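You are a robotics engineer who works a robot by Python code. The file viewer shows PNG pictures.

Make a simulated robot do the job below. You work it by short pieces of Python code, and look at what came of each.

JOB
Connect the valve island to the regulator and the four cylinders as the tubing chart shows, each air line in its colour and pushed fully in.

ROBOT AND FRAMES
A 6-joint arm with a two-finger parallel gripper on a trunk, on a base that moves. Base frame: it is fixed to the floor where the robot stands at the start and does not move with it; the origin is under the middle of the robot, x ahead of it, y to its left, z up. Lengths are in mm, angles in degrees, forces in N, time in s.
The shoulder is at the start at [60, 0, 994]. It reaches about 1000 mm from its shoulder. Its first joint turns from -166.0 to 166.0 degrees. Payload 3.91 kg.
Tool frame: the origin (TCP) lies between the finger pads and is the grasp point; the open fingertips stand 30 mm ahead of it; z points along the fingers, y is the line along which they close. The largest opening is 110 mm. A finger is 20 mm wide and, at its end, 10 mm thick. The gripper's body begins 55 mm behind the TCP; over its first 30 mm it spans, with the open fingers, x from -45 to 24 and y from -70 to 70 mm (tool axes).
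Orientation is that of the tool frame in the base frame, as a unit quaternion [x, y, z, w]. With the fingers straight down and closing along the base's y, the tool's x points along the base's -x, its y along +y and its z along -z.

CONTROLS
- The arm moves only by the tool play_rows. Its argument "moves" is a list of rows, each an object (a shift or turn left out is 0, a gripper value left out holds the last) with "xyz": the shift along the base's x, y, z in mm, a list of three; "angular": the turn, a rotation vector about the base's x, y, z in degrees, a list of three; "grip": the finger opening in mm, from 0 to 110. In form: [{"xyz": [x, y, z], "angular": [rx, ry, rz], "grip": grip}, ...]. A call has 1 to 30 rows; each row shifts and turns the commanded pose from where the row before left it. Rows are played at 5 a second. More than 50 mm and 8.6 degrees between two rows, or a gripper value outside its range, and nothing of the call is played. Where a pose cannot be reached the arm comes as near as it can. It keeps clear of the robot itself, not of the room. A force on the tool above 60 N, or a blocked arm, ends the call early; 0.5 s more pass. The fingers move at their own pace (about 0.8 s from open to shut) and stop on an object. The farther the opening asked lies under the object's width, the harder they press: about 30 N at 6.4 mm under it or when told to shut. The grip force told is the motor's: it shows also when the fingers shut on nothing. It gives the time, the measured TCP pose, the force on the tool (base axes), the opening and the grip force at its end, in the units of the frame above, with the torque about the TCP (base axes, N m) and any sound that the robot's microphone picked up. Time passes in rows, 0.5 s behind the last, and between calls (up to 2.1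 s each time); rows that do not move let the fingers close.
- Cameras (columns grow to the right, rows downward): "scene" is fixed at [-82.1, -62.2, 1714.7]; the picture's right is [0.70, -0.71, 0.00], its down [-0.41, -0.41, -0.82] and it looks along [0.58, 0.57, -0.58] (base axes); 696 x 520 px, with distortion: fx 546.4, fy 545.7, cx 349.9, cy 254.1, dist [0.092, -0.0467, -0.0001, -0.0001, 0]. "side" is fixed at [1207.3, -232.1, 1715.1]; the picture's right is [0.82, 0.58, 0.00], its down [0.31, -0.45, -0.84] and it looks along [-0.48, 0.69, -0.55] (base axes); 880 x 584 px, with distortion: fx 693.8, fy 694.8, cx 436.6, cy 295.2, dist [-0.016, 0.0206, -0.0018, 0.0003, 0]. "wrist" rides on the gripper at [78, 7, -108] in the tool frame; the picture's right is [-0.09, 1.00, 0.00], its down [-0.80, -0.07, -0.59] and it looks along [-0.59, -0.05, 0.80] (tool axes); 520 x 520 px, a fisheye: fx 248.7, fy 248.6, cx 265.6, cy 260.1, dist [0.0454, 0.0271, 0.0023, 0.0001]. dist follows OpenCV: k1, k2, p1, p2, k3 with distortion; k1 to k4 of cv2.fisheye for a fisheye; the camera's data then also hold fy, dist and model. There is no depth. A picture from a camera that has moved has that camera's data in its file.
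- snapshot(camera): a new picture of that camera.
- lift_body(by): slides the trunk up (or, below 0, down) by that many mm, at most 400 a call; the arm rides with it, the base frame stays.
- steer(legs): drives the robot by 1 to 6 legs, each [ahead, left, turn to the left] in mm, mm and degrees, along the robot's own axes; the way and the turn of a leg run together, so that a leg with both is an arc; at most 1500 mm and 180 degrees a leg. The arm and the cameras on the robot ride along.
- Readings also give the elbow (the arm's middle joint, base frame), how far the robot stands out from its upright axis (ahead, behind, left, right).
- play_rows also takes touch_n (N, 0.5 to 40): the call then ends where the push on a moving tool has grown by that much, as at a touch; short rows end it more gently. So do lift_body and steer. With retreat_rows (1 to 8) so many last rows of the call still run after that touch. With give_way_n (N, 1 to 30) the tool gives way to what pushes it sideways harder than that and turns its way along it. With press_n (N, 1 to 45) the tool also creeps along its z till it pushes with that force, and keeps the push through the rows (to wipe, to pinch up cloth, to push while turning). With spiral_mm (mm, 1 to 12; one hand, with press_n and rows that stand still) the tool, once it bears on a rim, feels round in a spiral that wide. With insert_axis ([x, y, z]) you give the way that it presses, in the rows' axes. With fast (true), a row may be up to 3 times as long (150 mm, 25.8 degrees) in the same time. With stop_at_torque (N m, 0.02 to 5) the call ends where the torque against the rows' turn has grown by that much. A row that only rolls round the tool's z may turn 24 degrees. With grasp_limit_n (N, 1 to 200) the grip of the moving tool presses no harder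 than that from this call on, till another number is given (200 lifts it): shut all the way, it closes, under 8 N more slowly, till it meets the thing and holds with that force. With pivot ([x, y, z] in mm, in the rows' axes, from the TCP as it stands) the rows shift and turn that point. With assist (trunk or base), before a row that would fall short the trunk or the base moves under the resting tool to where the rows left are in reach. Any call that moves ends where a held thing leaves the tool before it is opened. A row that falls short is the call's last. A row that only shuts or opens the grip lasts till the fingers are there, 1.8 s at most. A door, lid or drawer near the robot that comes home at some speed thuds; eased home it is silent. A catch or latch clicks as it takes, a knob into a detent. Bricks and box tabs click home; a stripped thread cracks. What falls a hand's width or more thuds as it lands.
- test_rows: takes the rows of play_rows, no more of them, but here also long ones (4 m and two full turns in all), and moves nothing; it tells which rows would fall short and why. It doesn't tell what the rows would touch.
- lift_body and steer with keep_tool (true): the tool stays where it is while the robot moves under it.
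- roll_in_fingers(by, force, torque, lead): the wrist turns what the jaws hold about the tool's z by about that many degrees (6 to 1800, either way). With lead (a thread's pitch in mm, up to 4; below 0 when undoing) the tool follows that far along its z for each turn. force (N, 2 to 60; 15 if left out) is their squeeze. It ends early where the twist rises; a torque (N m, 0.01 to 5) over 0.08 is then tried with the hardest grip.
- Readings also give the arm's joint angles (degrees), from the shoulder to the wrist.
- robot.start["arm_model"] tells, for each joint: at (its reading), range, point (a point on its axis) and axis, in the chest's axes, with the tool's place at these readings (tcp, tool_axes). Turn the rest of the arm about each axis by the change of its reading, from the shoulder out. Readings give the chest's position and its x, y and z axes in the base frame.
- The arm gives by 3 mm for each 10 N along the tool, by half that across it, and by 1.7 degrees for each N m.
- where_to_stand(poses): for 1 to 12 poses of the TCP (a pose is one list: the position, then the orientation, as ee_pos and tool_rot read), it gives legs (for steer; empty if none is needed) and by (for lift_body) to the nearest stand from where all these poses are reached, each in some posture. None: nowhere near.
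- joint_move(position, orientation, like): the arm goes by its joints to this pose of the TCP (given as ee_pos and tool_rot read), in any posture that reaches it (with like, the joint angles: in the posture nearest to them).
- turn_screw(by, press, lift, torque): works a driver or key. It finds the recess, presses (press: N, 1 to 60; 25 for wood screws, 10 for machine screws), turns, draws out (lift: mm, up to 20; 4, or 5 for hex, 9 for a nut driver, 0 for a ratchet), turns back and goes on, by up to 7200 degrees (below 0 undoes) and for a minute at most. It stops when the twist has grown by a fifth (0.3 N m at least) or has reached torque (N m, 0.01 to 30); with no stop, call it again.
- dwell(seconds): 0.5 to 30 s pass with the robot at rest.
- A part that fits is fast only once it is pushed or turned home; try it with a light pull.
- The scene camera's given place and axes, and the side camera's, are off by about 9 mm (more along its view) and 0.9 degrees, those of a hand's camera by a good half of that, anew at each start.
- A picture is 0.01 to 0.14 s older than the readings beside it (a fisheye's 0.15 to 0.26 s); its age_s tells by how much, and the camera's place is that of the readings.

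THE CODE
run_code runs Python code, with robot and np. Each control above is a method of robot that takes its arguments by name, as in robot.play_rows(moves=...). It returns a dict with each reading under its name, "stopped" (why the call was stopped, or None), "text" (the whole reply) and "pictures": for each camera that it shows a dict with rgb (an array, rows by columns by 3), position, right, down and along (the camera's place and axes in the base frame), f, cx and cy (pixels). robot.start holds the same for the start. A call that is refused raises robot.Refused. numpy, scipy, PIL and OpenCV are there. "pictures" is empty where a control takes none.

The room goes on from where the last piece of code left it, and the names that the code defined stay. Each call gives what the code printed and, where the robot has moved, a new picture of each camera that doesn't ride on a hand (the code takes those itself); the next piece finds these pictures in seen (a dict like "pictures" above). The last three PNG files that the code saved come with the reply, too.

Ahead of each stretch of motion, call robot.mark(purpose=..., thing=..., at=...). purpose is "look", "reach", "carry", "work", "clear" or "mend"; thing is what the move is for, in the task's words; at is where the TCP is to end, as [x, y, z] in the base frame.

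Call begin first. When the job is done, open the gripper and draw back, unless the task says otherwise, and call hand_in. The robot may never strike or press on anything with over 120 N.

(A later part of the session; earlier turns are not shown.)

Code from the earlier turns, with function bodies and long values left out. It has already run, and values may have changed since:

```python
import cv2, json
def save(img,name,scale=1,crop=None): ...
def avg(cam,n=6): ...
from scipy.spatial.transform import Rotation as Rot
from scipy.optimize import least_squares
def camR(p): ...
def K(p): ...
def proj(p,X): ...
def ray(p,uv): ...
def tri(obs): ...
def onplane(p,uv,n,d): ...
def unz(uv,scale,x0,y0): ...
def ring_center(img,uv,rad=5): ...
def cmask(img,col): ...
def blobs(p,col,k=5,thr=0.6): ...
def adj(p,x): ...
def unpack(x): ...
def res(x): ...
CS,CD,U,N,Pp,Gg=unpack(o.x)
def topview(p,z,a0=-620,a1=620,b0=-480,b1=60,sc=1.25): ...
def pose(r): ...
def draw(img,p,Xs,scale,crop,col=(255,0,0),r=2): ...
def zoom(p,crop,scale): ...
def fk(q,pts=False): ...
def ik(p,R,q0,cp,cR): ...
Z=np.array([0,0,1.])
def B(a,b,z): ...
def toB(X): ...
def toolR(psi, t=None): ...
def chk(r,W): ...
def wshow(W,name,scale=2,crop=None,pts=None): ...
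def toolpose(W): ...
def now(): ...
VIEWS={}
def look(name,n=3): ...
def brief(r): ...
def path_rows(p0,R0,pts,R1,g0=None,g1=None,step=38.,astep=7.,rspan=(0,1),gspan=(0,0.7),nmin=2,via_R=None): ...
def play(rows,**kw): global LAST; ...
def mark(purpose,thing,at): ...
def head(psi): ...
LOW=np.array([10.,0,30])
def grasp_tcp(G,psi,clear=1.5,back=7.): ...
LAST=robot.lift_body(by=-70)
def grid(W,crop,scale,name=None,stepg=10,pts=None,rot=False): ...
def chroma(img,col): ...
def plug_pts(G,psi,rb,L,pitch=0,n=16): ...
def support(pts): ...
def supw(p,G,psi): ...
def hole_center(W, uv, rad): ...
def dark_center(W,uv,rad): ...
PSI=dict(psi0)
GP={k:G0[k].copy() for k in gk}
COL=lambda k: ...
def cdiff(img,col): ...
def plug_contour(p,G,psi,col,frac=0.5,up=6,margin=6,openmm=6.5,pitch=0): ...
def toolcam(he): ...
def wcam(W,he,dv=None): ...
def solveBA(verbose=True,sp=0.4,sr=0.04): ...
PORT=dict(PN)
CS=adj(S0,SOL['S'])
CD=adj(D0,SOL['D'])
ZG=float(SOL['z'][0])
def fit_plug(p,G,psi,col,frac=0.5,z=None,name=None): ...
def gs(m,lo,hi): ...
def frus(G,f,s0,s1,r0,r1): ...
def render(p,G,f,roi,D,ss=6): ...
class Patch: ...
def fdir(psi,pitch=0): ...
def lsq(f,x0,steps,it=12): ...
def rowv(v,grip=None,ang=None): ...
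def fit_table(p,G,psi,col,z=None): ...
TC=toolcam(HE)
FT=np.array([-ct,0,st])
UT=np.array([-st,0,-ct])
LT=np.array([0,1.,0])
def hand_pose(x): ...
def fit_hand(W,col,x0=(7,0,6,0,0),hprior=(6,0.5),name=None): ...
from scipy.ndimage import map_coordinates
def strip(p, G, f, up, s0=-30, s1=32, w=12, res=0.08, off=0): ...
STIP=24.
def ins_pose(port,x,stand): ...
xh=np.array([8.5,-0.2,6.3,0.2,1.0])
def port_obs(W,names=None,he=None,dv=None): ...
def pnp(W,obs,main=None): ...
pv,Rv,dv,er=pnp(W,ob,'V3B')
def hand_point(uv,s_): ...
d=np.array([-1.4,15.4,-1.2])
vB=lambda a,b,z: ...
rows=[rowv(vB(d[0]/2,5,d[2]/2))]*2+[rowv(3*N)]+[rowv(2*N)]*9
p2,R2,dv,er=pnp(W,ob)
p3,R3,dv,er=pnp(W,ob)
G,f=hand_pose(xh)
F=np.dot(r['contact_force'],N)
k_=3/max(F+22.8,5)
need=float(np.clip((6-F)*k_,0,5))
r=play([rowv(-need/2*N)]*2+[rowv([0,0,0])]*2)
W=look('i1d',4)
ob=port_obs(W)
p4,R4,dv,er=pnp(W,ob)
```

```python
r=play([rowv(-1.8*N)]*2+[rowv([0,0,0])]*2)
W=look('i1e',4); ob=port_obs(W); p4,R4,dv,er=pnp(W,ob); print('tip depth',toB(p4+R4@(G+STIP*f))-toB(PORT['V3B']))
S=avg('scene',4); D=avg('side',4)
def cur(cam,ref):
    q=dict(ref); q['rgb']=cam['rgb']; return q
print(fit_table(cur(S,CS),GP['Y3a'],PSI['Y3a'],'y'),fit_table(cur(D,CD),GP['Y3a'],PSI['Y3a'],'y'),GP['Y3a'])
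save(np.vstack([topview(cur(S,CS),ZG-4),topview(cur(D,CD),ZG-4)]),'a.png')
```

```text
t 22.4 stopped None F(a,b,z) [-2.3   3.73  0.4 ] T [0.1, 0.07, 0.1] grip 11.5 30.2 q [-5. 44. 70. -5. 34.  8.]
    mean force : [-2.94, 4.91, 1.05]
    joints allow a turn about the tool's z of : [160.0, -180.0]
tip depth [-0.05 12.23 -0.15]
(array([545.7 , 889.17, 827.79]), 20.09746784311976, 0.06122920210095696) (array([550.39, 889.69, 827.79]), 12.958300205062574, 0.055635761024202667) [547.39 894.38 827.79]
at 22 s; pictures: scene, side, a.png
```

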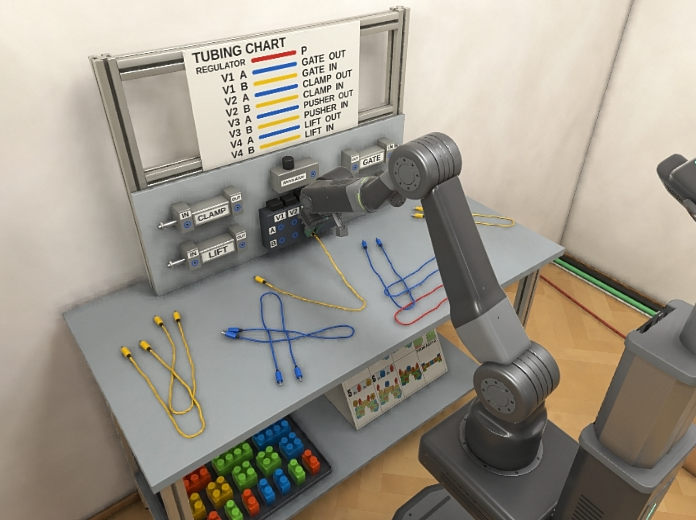

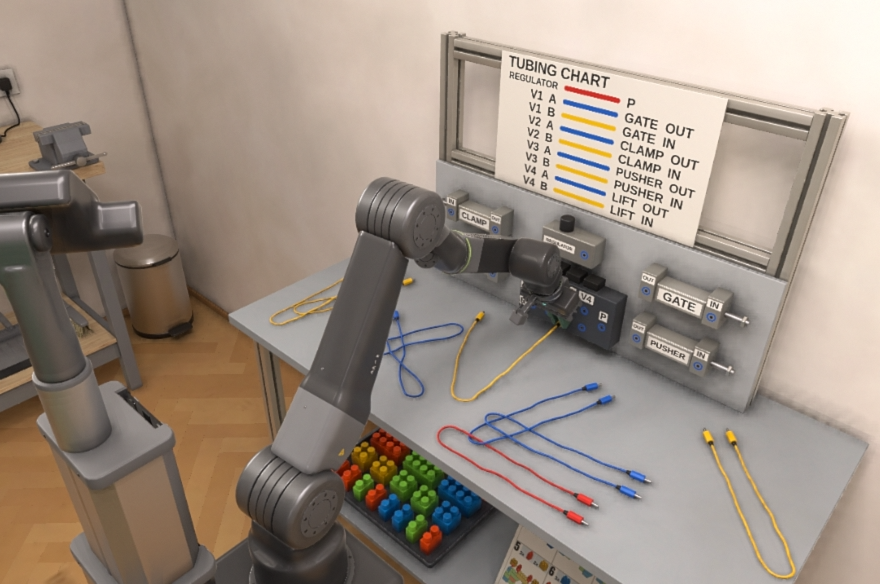

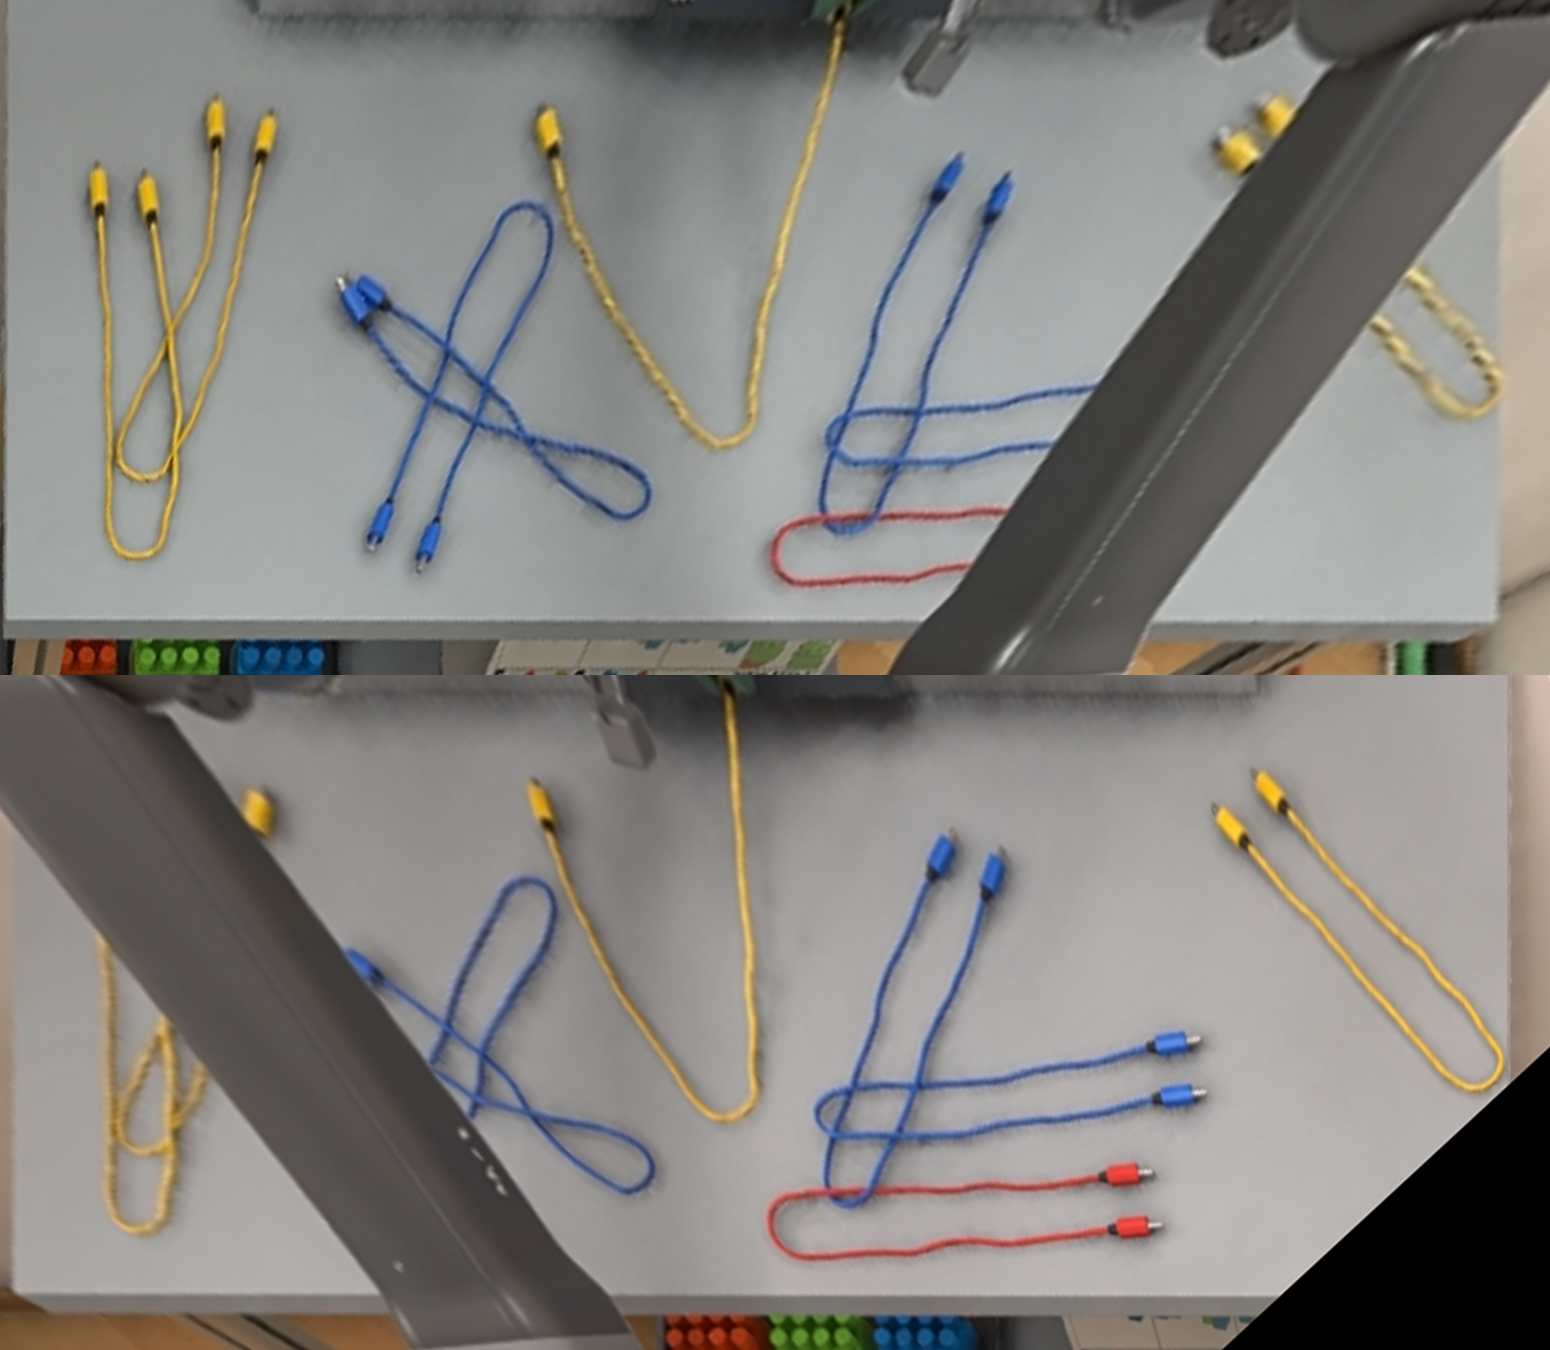

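```python
ZT=821.3; ZG=ZT+6
def camat(W,p,R):
    q=dict(W); q['position']=p+R@TC['position']; q['right'],q['down'],q['along']=(R@camR(TC)).T; return q
def state(W=None):
    if W is None: W=robot.snapshot(camera='wrist')['pictures']['wrist']
    p,R=toolpose(W); p2,R2=pose(LAST)
    return (p+p2)/2,Rot.from_matrix(np.array([R,R,R2])).mean().as_matrix()
def pnp2(W,obs,main=None):
    p0,R0=state(W); ks=list(obs)
    if not ks: return p0,R0,np.zeros(6),{}
    X=np.array([PORT[k] for k in ks]); uv=np.array([obs[k] for k in ks]); w=np.array([[1/0.12 if k==main else 1/0.35] for k in ks])
    pr=lambda dv:(p0+dv[:3],Rot.from_rotvec(np.radians(dv[3:])).as_matrix()@R0)
    f=lambda dv:np.r_[((proj(camat(W,*pr(dv)),X)-uv)*w).ravel(),dv[:3]/0.8,dv[3:]/0.1]
    dv=least_squares(f,np.zeros(6),loss='soft_l1',f_scale=2).x
    return *pr(dv),dv,{k:e.round(1).tolist() for k,e in zip(ks,proj(camat(W,*pr(dv)),X)-uv)}
def pre_pose(G,psi,h=42,back=22):
    pg,Rg=grasp_tcp(G,psi,clear=0,back=7.5); return pg+h*Z-back*head(psi),Rg,pg
def check_rows(rows):
    t=robot.test_rows(moves=rows[:30])['text']
    if 'every row is in reach' not in t: print(t); raise RuntimeError('reach')
def goto_pre(G,psi,vias,thing,release=None,grip=30,h=42,back=22,via_R=None,rspan=(0.15,0.9),relgrip=26,step=38.):
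    """let go (if holding) and fly to above the next plug; vias are bench-frame places of the low fingertip corner"""
    pre,Rg,pg=pre_pose(G,psi,h,back); p,R=state(); pts=[]
    off=-(R@LOW+Rg@LOW)/2
    if release:
        mark('clear',release,p-28*R[:,2]); pts.append(p-28*R[:,2]+3*Z)
    pts+=[B(*v)+off for v in vias]+[pre]
    rows=path_rows(p,R,pts,Rg,g1=grip if (not release or abs(grip-relgrip)>=3) else None,gspan=(0.4,1),rspan=rspan,via_R=via_R,step=step); check_rows(rows)
    if release: play([rowv([0,0,0],grip=relgrip)])
    mark('reach',thing,pg); play(rows)
def see_plug(key,G,psi,col,name='a.png'):
    W=look(key,5); ob=port_obs(W); p,R,dv,er=pnp2(W,ob); c=camat(W,p,R)
    G2,psi2,e=fit_table(c,G,psi,col); print('ports',list(ob),dv,'plug',toB(G2),round(psi2,1),'err',round(e,3),'moved',toB(G2)-toB(G))
    m=proj(c,G2)[0].astype(int); crop=(max(m[0]-110,0),max(m[1]-95,0),min(m[0]+110,520),min(m[1]+65,520)); im=zoom(c,crop,6).copy(); f=head(psi2)
    def poly(X,colr): cv2.polylines(im,[((cv2.convexHull(proj(c,X).astype(np.float32))[:,0]-crop[:2]+.5)*6-.5).round().astype(np.int32)],True,colr,1)
    poly(frus(G2,f,-12,12,6,6),(0,255,0)); poly(frus(G2,f,12,24,2.5,2.5),(0,255,0)); l=np.cross(Z,f)
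    for sg in(-1,1): poly(np.array([G2-6*Z+a*f+sg*b*l for a in(-11,3) for b in(14,24)]),(255,0,255))
    save(np.ascontiguousarray(im[::-1,::-1]),name); return G2,psi2,p,R
GP['Y3a']=np.array([548,889.5,ZG]); PSI['Y3a']=16.5
goto_pre(GP['Y3a'],PSI['Y3a'],[(-70,-65,905)],'yellow air line, second end',release='yellow air line in V3 B',relgrip=28,grip=28)
G,psi,p,R=see_plug('pre2',GP['Y3a'],PSI['Y3a'],'y')
wshow(VIEWS['pre2'],'b.png',3,(0,60,520,360))
```

```text
t 24.2 stopped None F(a,b,z) [ 0.09  0.11 -0.4 ] T [-0.02, 0.01, 0.03] grip 27.6 0.1 q [-5. 44. 70. -5. 34.  8.]
    mean force : [0.29, 1.03, -0.08]
    joints allow a turn about the tool's z of : [160.0, -180.0]
t 27.2 stopped None F(a,b,z) [ 1.23 -0.14 -0.4 ] T [-0.02, -0.03, -0.01] grip 27.6 0.0 q [-22.  40.  81.  -7.  28.  12.]
    joints allow a turn about the tool's z of : [160.0, -180.0]
ports ['V2A', 'V3A', 'V4A', 'V1B', 'V2B', 'V4B'] [ 0.38 -0.33  0.6  -0.01 -0.03 -0.03] plug [-183.62  -50.29  827.3 ] 15.4 err 0.028 moved [-0.76  4.14  0.  ]
at 27 s; pictures: scene, side, a.png, b.png
```

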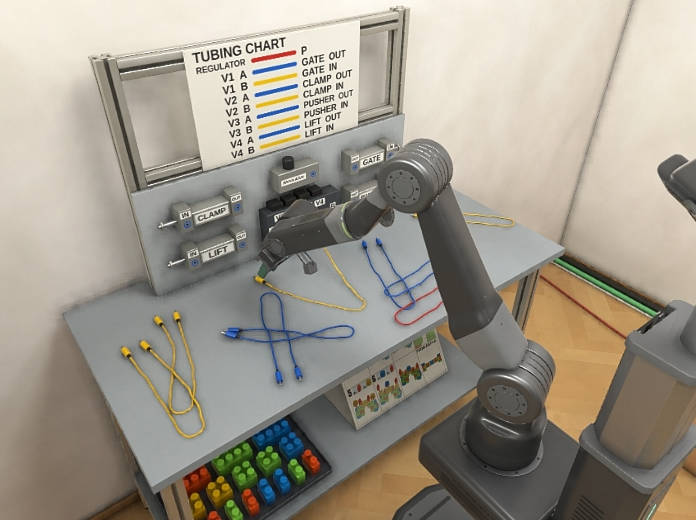

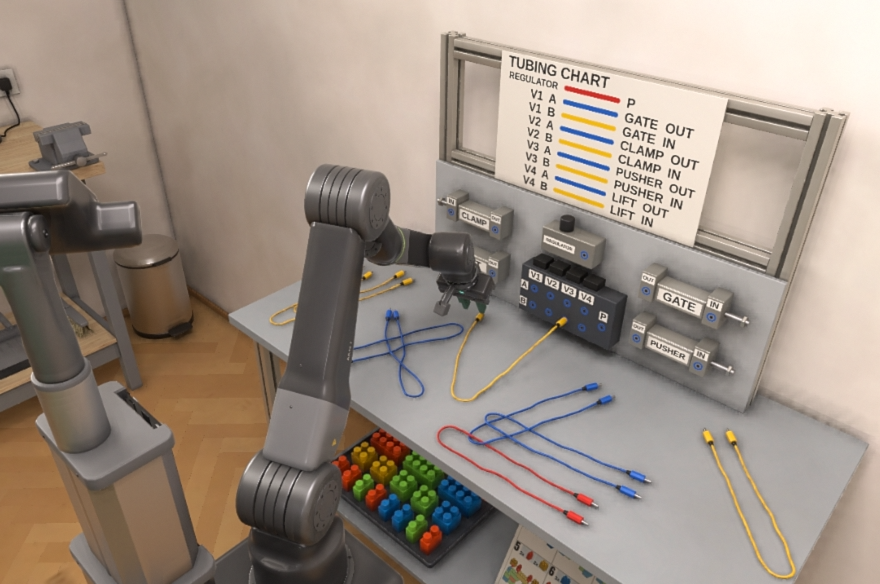

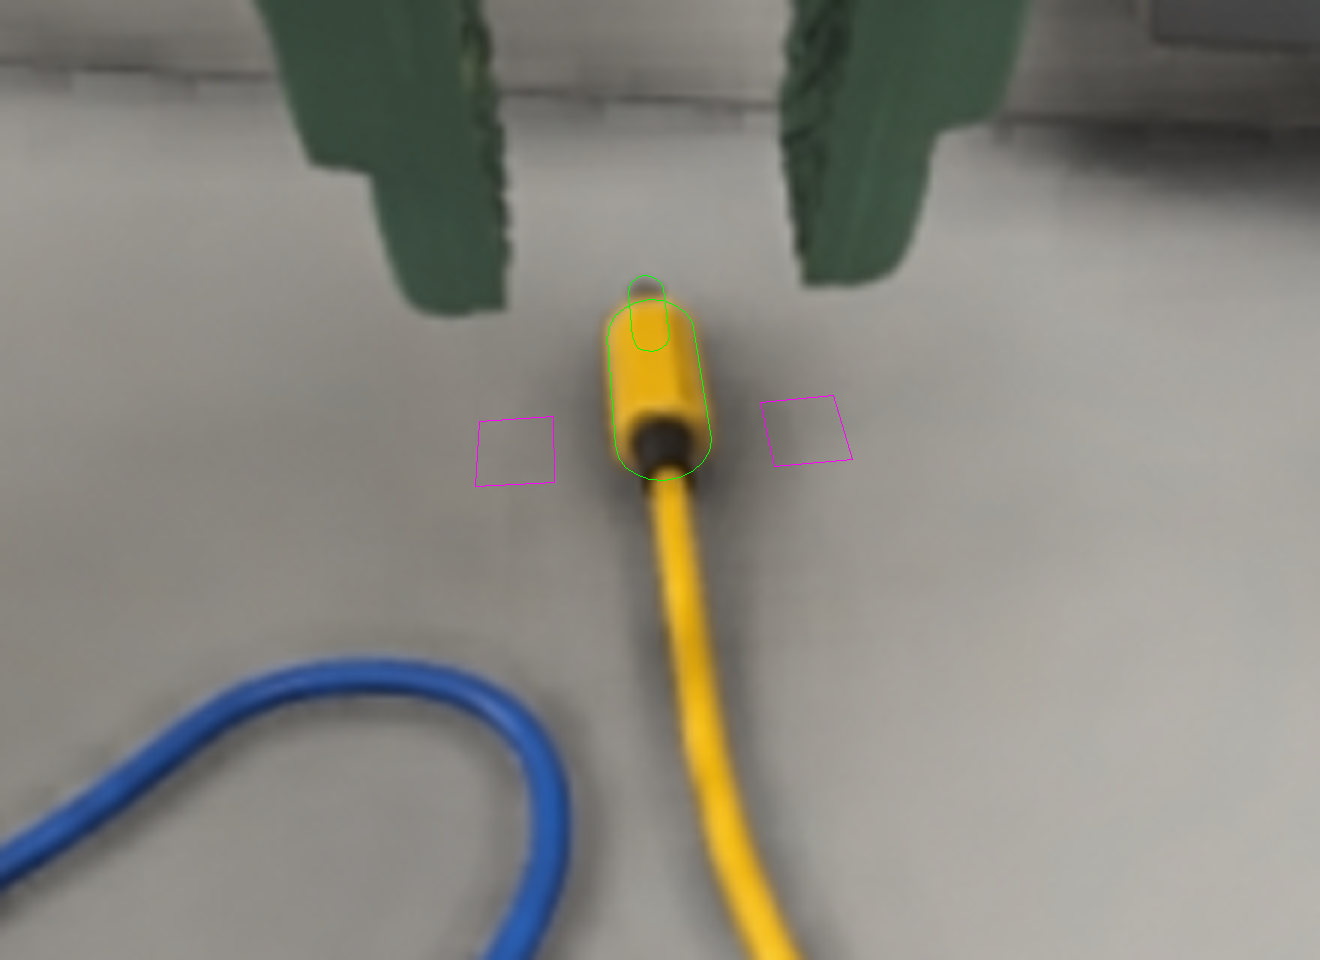

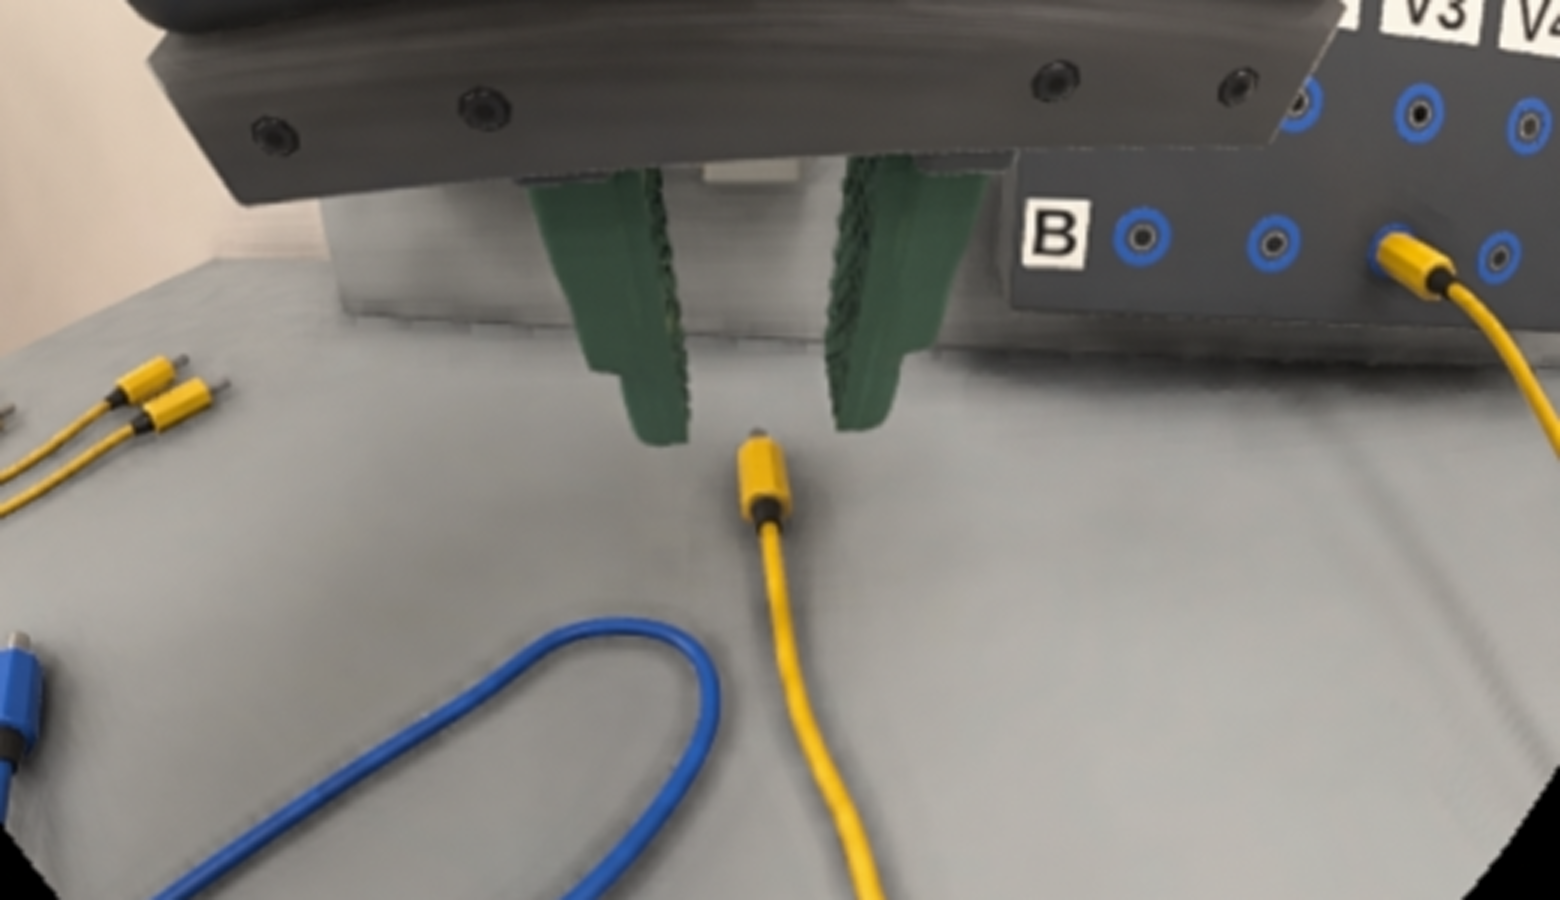

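```python
def descend(G,psi,p,R,back=7.5,grip=None,via=None):
    pg,Rg=grasp_tcp(G,psi,clear=3.5,back=back)
    rows=path_rows(p,R,(via or [pg+12*Z-2*head(psi)])+[pg],Rg,g1=grip,step=14,rspan=(0,0.7))+[rowv(-1.6*Z)]*5
    return play(rows,touch_n=3)
def edges(W,col,s_,l):
    """heights (over the fingertip corner) of the body's front top edge and of the boot's top edge"""
    m=cdiff(W['rgb'],col); out=[]
    for ds,h0,sg in((12,12.3,-1),(-12,10.0,1)):
        hh=np.arange(h0-4.5,h0+4.5,0.05); pr=0
        for dl in(-1.2,-.6,0,.6,1.2):
            uv=proj(TC,LOW+(s_+ds)*FT+(l+dl)*LT+hh[:,None]*UT); pr=pr+map_coordinates(m,[uv[:,1],uv[:,0]],order=3,prefilter=True)/5
        g=np.clip(sg*np.gradient(pr),0,None); w=np.clip(g-0.5*g.max(),0,None); out.append(float((w*hh).sum()/w.sum()))
    return np.array(out)
def fit_open(W,col):
    tc=dict(TC); tc['rgb']=W['rgb']; x=np.array([7.5,0,0.]); hp=lambda x:hand_pose([x[0],x[1],6,x[2],0])
    for k in range(3):
        pt=Patch(tc,*hp(x),col,margin=6 if k==0 else 3); x,rr,sd=lsq(lambda x:pt.res(*hp(x)),x,[.4,.25,.7])
    return x,rr.std()
def show_hand(Ws,x,name):
    t=[]
    for W in Ws:
        tc=dict(TC); tc['rgb']=W['rgb']; G,f=hand_pose(x); crop=(232,190,302,280); im=zoom(tc,crop,9).copy()
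        for X in (frus(G,f,-12,12,6,6),frus(G,f,12,24,2.4,2.4),frus(G,f,-12,-12.1,4,4)):
            cv2.polylines(im,[((cv2.convexHull(proj(tc,X).astype(np.float32))[:,0]-crop[:2]+.5)*9-.5).round().astype(np.int32)],True,(0,255,0),1)
        t.append(im[::-1,::-1])
    save(np.hstack(t),name)
def measure_open(key,col):
    Wo=look(key+'o',5); xo,e=fit_open(Wo,col); p,R=state(Wo); print('corner z',round((p+R@LOW)[2],1),'open fit s,l,yaw',xo,round(e,3)); return Wo,xo
def shut(key,col,Wo,xo,name='a.png'):
    play([rowv([0,0,0],grip=0)]); Ws=look(key+'s',5)
    eo=edges(Wo,col,xo[0],xo[1]); es=edges(Ws,col,xo[0],-0.2); d=es-eo
    x=np.array([xo[0],-0.2,6+d.mean(),0.2,np.degrees((d[0]-d[1])/24)]); print('edges',eo,es,'in hand',x)
    show_hand([Wo,Ws],x,name); return x
xo,e=fit_open(VIEWS['g1b'],'y'); print(xo,edges(VIEWS['g1b'],'y',xo[0],xo[1]),edges(VIEWS['h1'],'y',xo[0],-.2))
descend(G,psi,p,R); Wo,xo=measure_open('g2','y')
if 5.7<xo[0]<10.5 and abs(xo[1])<4 and LAST['stopped']: xh=shut('g2','y',Wo,xo)
```

```text
[ 8.09  0.37 -0.03] [12.05 10.23] [12.74 10.68]
t 30.8 stopped stopped in row 11: the force on the tool changed by as much as was asked; the commanded pose now lies on the row's line, as far along as the tool got F(a,b,z) [-0.15  0.38 -0.1 ] T [0.02, -0.02, 0.01] grip 27.6 0.3 q [-21.  46.  77.  -7.  25.  11.]
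    joints allow a turn about the tool's z of : [160.0, -180.0]
    stopped in row 11 : the force on the tool changed by as much as was asked; the commanded pose now lies on the row's line, as far along as the tool got
corner z 821.2 open fit s,l,yaw [ 8.11  1.59 -0.26] 0.069
t 31.8 stopped None F(a,b,z) [ 0.07  0.21 -0.2 ] T [-0.02, 0.0, 0.02] grip 11.6 30.0 q [-21.  46.  77.  -8.  25.  12.]
    mean force : [0.04, -0.1, 0.23]
    joints allow a turn about the tool's z of : [160.0, -180.0]
edges [12.11 10.37] [11.82  9.98] in hand [ 8.11 -0.2   5.66  0.2   0.22]
at 32 s; pictures: scene, side, a.png
```

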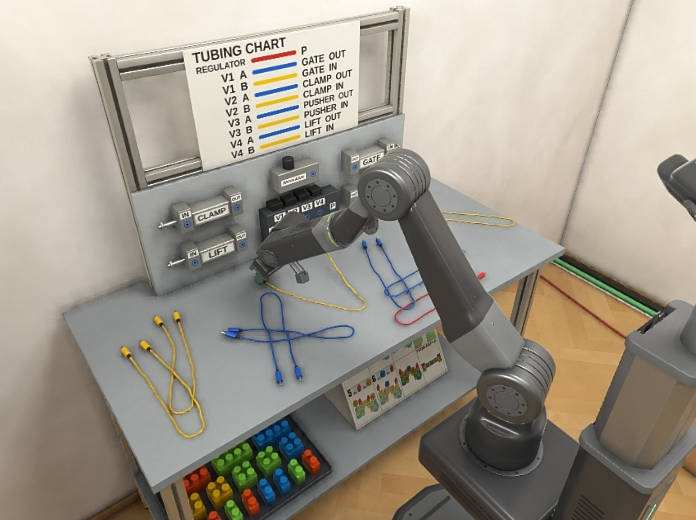

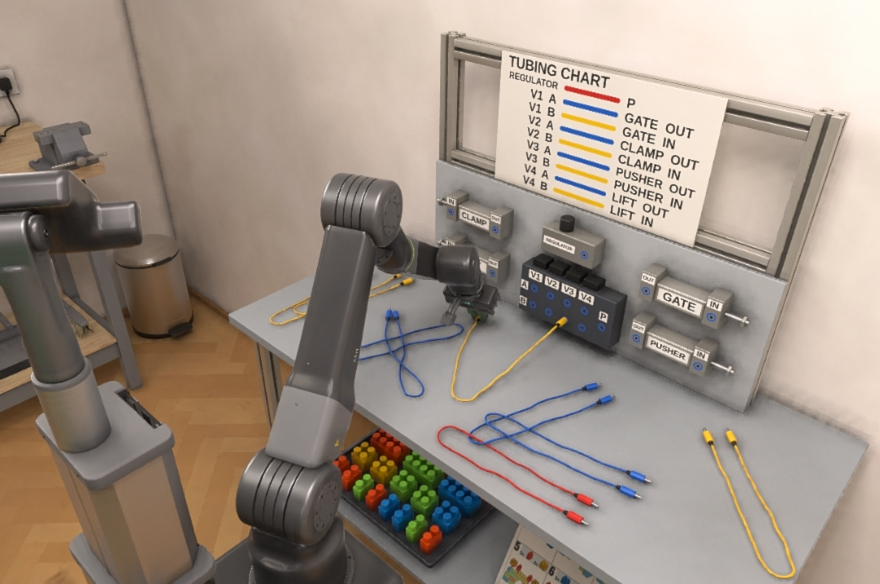

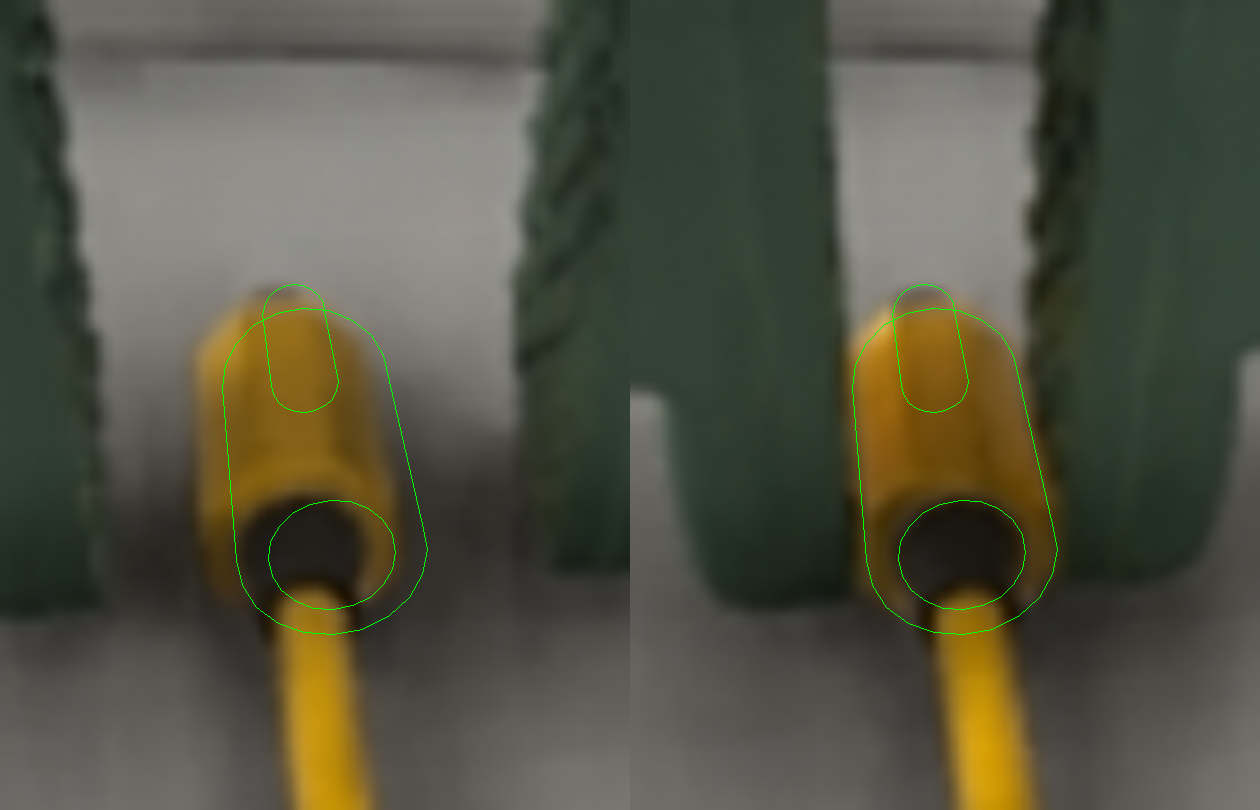

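```python
def carry(port,x,vias,thing,stand=19,drop=1.5,via_R=None,rspan=(0.1,0.8),step=36.,lift=20,astep=7.):
    pi_,Ri=ins_pose(port,x,stand); pi_=pi_-drop*Z; p,R=state(); off=-(R@LOW+Ri@LOW)/2
    pts=([p+lift*Z-5*(R@FT)] if lift else [])+[B(*v)+off for v in vias]+[pi_]
    rows=path_rows(p,R,pts,Ri,step=step,rspan=rspan,via_R=via_R,astep=astep); check_rows(rows)
    mark('carry',thing+' to '+port,pi_+(stand+12)*N); return play(rows)
def see_port(key,port,x,col,Ws):
    W=look(key,6); ob=port_obs(W); p,R,dv,er=pnp2(W,ob,port)
    G,f=hand_pose(x); d=toB(PORT[port])-toB(p+R@(G+STIP*f)); v=R@f
    print('pnp',dv,er,'\ntip to hole',d,'axis yaw,pitch',np.degrees([v@U,v[2]]),'edges then/now',edges(Ws,col,x[0],-.2),edges(W,col,x[0],-.2))
    if port not in ob: print('TARGET HOLE NOT SEEN')
    show_hand([Ws,W],x,'a.png'); wshow(camat(W,p,R),'b.png',3,(0,60,520,360),np.array(list(PORT.values())))
    return d,p,R
carry('PUSHER IN',xh,[(-150,-85,890),(-30,-125,945),(150,-130,945),(275,-80,915)],'yellow air line')
d,pv,Rv=see_port('i2','PUSHER IN',xh,'y',VIEWS['g2s'])
```

```text
t 36.7 stopped None F(a,b,z) [-0.07 -1.02 -0.6 ] T [-0.02, -0.03, 0.0] grip 11.5 30.1 q [ 23.  47.  55.  16.  49. -30.]
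    joints allow a turn about the tool's z of : [200.0, -140.0]
pnp [ 1.33 -2.63  0.43 -0.    0.03  0.05] {'PUSHER OUT': [0.0, 0.0], 'PUSHER IN': [-0.0, 0.0], 'P': [0.1, -0.1], 'V4B': [0.2, 0.1]} 
tip to hole [ 0.16 17.52  2.2 ] axis yaw,pitch [-0.29  0.21] edges then/now [11.82  9.98] [12.76  9.83]
at 37 s; pictures: scene, side, a.png, b.png
```

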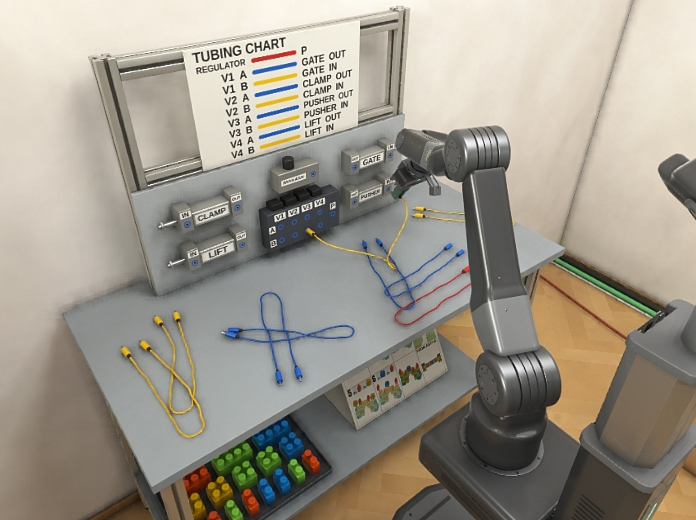

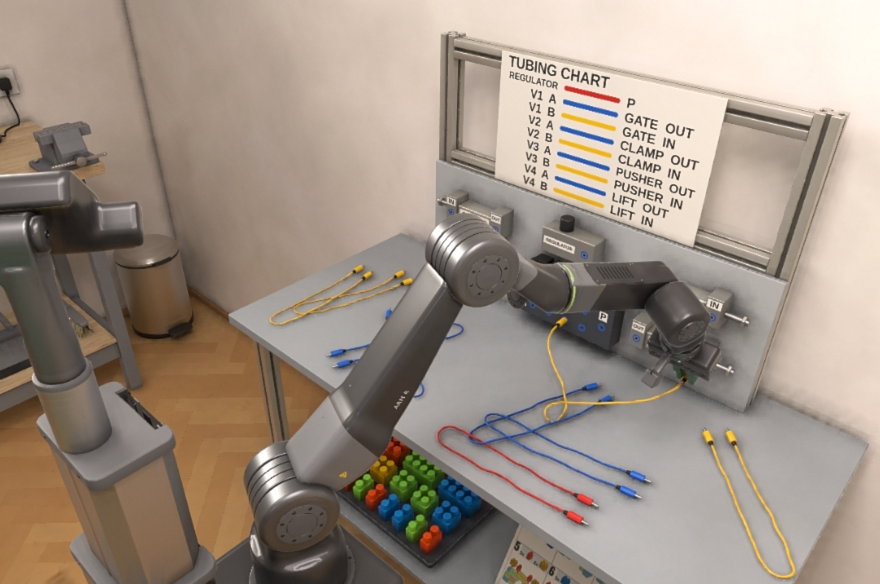

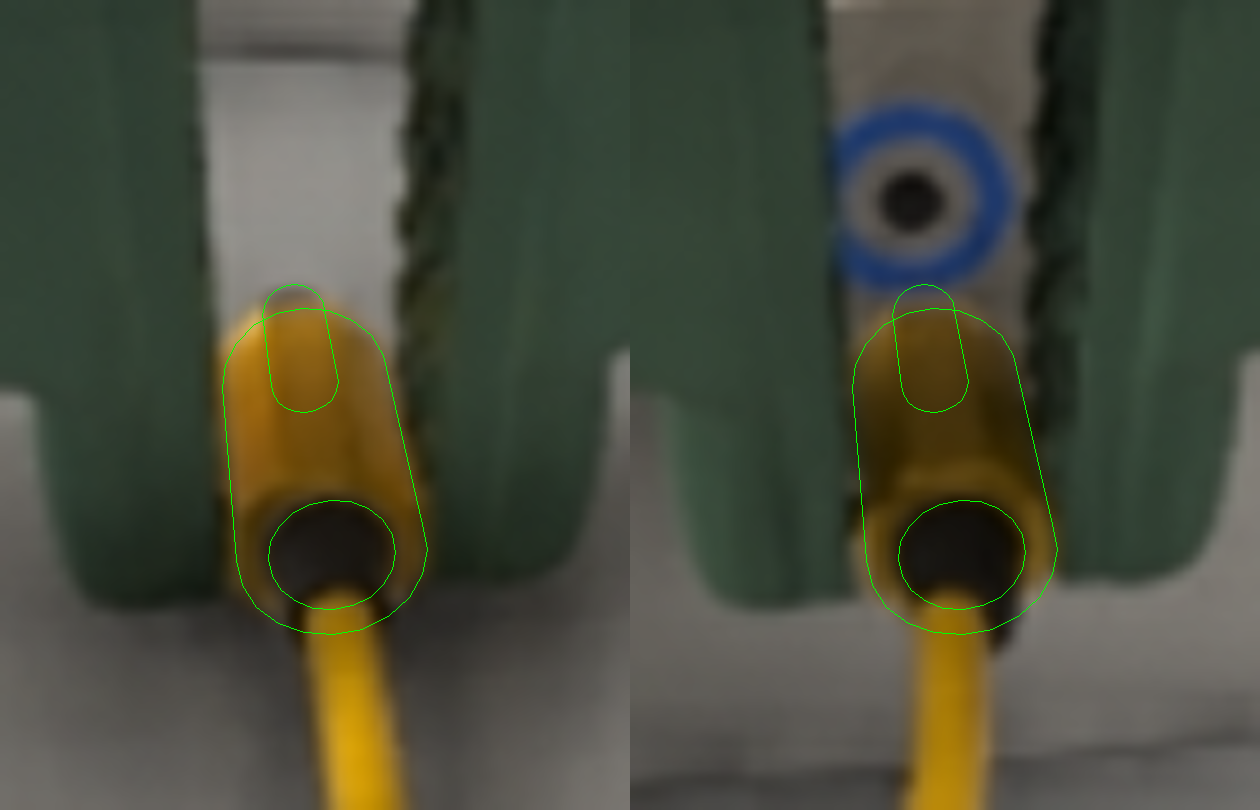

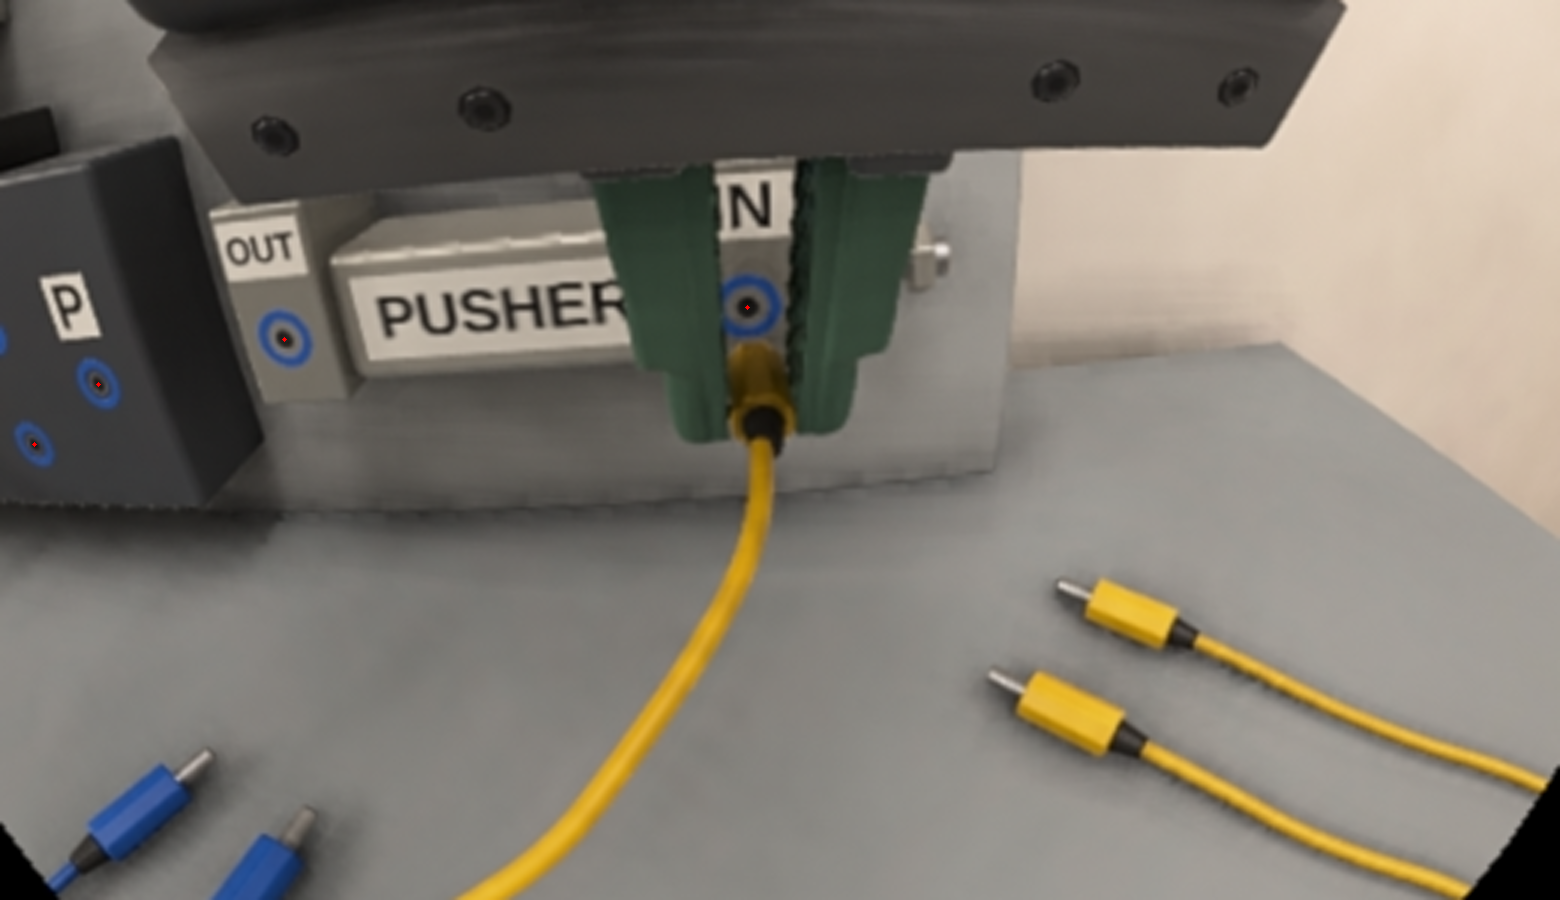

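```python
def depth(key,port,x):
    W=look(key,3); ob=port_obs(W); ob.pop(port,None); p,R,dv,er=pnp2(W,ob); G,f=hand_pose(x)
    d=toB(p+R@(G+STIP*f))-toB(PORT[port]); print('   tip vs hole',d,list(ob)); return d
def feed(port,d,pv,thing):
    mark('work','push '+thing+' into '+port,pv+vB(d[0],d[1]+12,d[2]))
    n=3; run=(d[1]-2)/n
    rows=[rowv(vB(d[0]*w,run,d[2]*w)) for w in(.5,.4,.1)]+[rowv(2.2*N)]*7
    return play(rows,touch_n=5)
def press(n=24,rows=7): return play([rowv([0,0,0])]*rows,press_n=n,insert_axis=[float(v) for v in N])
def tug(port,thing,pull=5):
    F=-np.dot(LAST['contact_force'],N); L=(F+pull)*0.41; p,R=state(); mark('work','light pull on '+thing+' in '+port,p)
    return play([rowv(-L*w*N) for w in(.4,.4,.2)]+[rowv([0,0,0])]*2)
def insert(key,port,x,d,pv,thing):
    feed(port,d,pv,thing); dd=depth(key+'f',port,x)
    if dd[1]<3: print('NOT ENTERED'); show_hand([VIEWS[key],VIEWS[key+'f']],x,'a.png'); return False
    r=press(); dd=depth(key+'p',port,x); snap='snap' in str(r.get('heard'))
    if not snap: print('NO SNAP'); show_hand([VIEWS[key],VIEWS[key+'p']],x,'a.png'); return False
    r=tug(port,thing); dd=depth(key+'t',port,x); show_hand([VIEWS[key+'p'],VIEWS[key+'t']],x,'a.png')
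    return np.dot(r['mean force'],N)>2
print(insert('i2','PUSHER IN',xh,d,pv,'yellow air line'))
def tops(name='b.png',z=None):
    S=cur(avg('scene',3),CS); D=cur(avg('side',3),CD); z=ZG-4 if z is None else z
    save(np.vstack([topview(S,z),topview(D,z)]),name); return S,D
S,D=tops()
```

```text
t 39.1 stopped stopped in row 9: the force on the tool changed by as much as was asked; the commanded pose now lies on the row's line, as far along as the tool got F(a,b,z) [ 0.38  3.28 -0.8 ] T [0.08, -0.01, -0.04] grip 11.5 30.1 q [ 22.  50.  50.  15.  52. -29.]
    joints allow a turn about the tool's z of : [200.0, -140.0]
    stopped in row 9 : the force on the tool changed by as much as was asked; the commanded pose now lies on the row's line, as far along as the tool got
   tip vs hole [-1.47  6.67 -0.45] ['PUSHER OUT', 'P']
t 40.9 stopped None F(a,b,z) [ -2.34 -26.02  -2.2 ] T [-0.6, 0.13, 0.04] grip 11.5 29.8 q [ 22.  51.  47.  14.  54. -27.]
    mean force : [-3.41, -14.1, -1.78]
    joints allow a turn about the tool's z of : [200.0, -140.0]
    heard : snap
   tip vs hole [-0.97 12.82 -0.43] ['PUSHER OUT', 'P']
t 41.9 stopped None F(a,b,z) [ 2.54  8.3  -0.3 ] T [0.17, -0.09, -0.09] grip 11.5 29.7 q [ 22.  50.  50.  15.  51. -28.]
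    mean force : [3.56, 7.05, 0.19]
    joints allow a turn about the tool's z of : [200.0, -140.0]
   tip vs hole [-0.71 12.33 -0.06] ['PUSHER OUT', 'P']
True
at 42 s; pictures: scene, side, a.png, b.png
```

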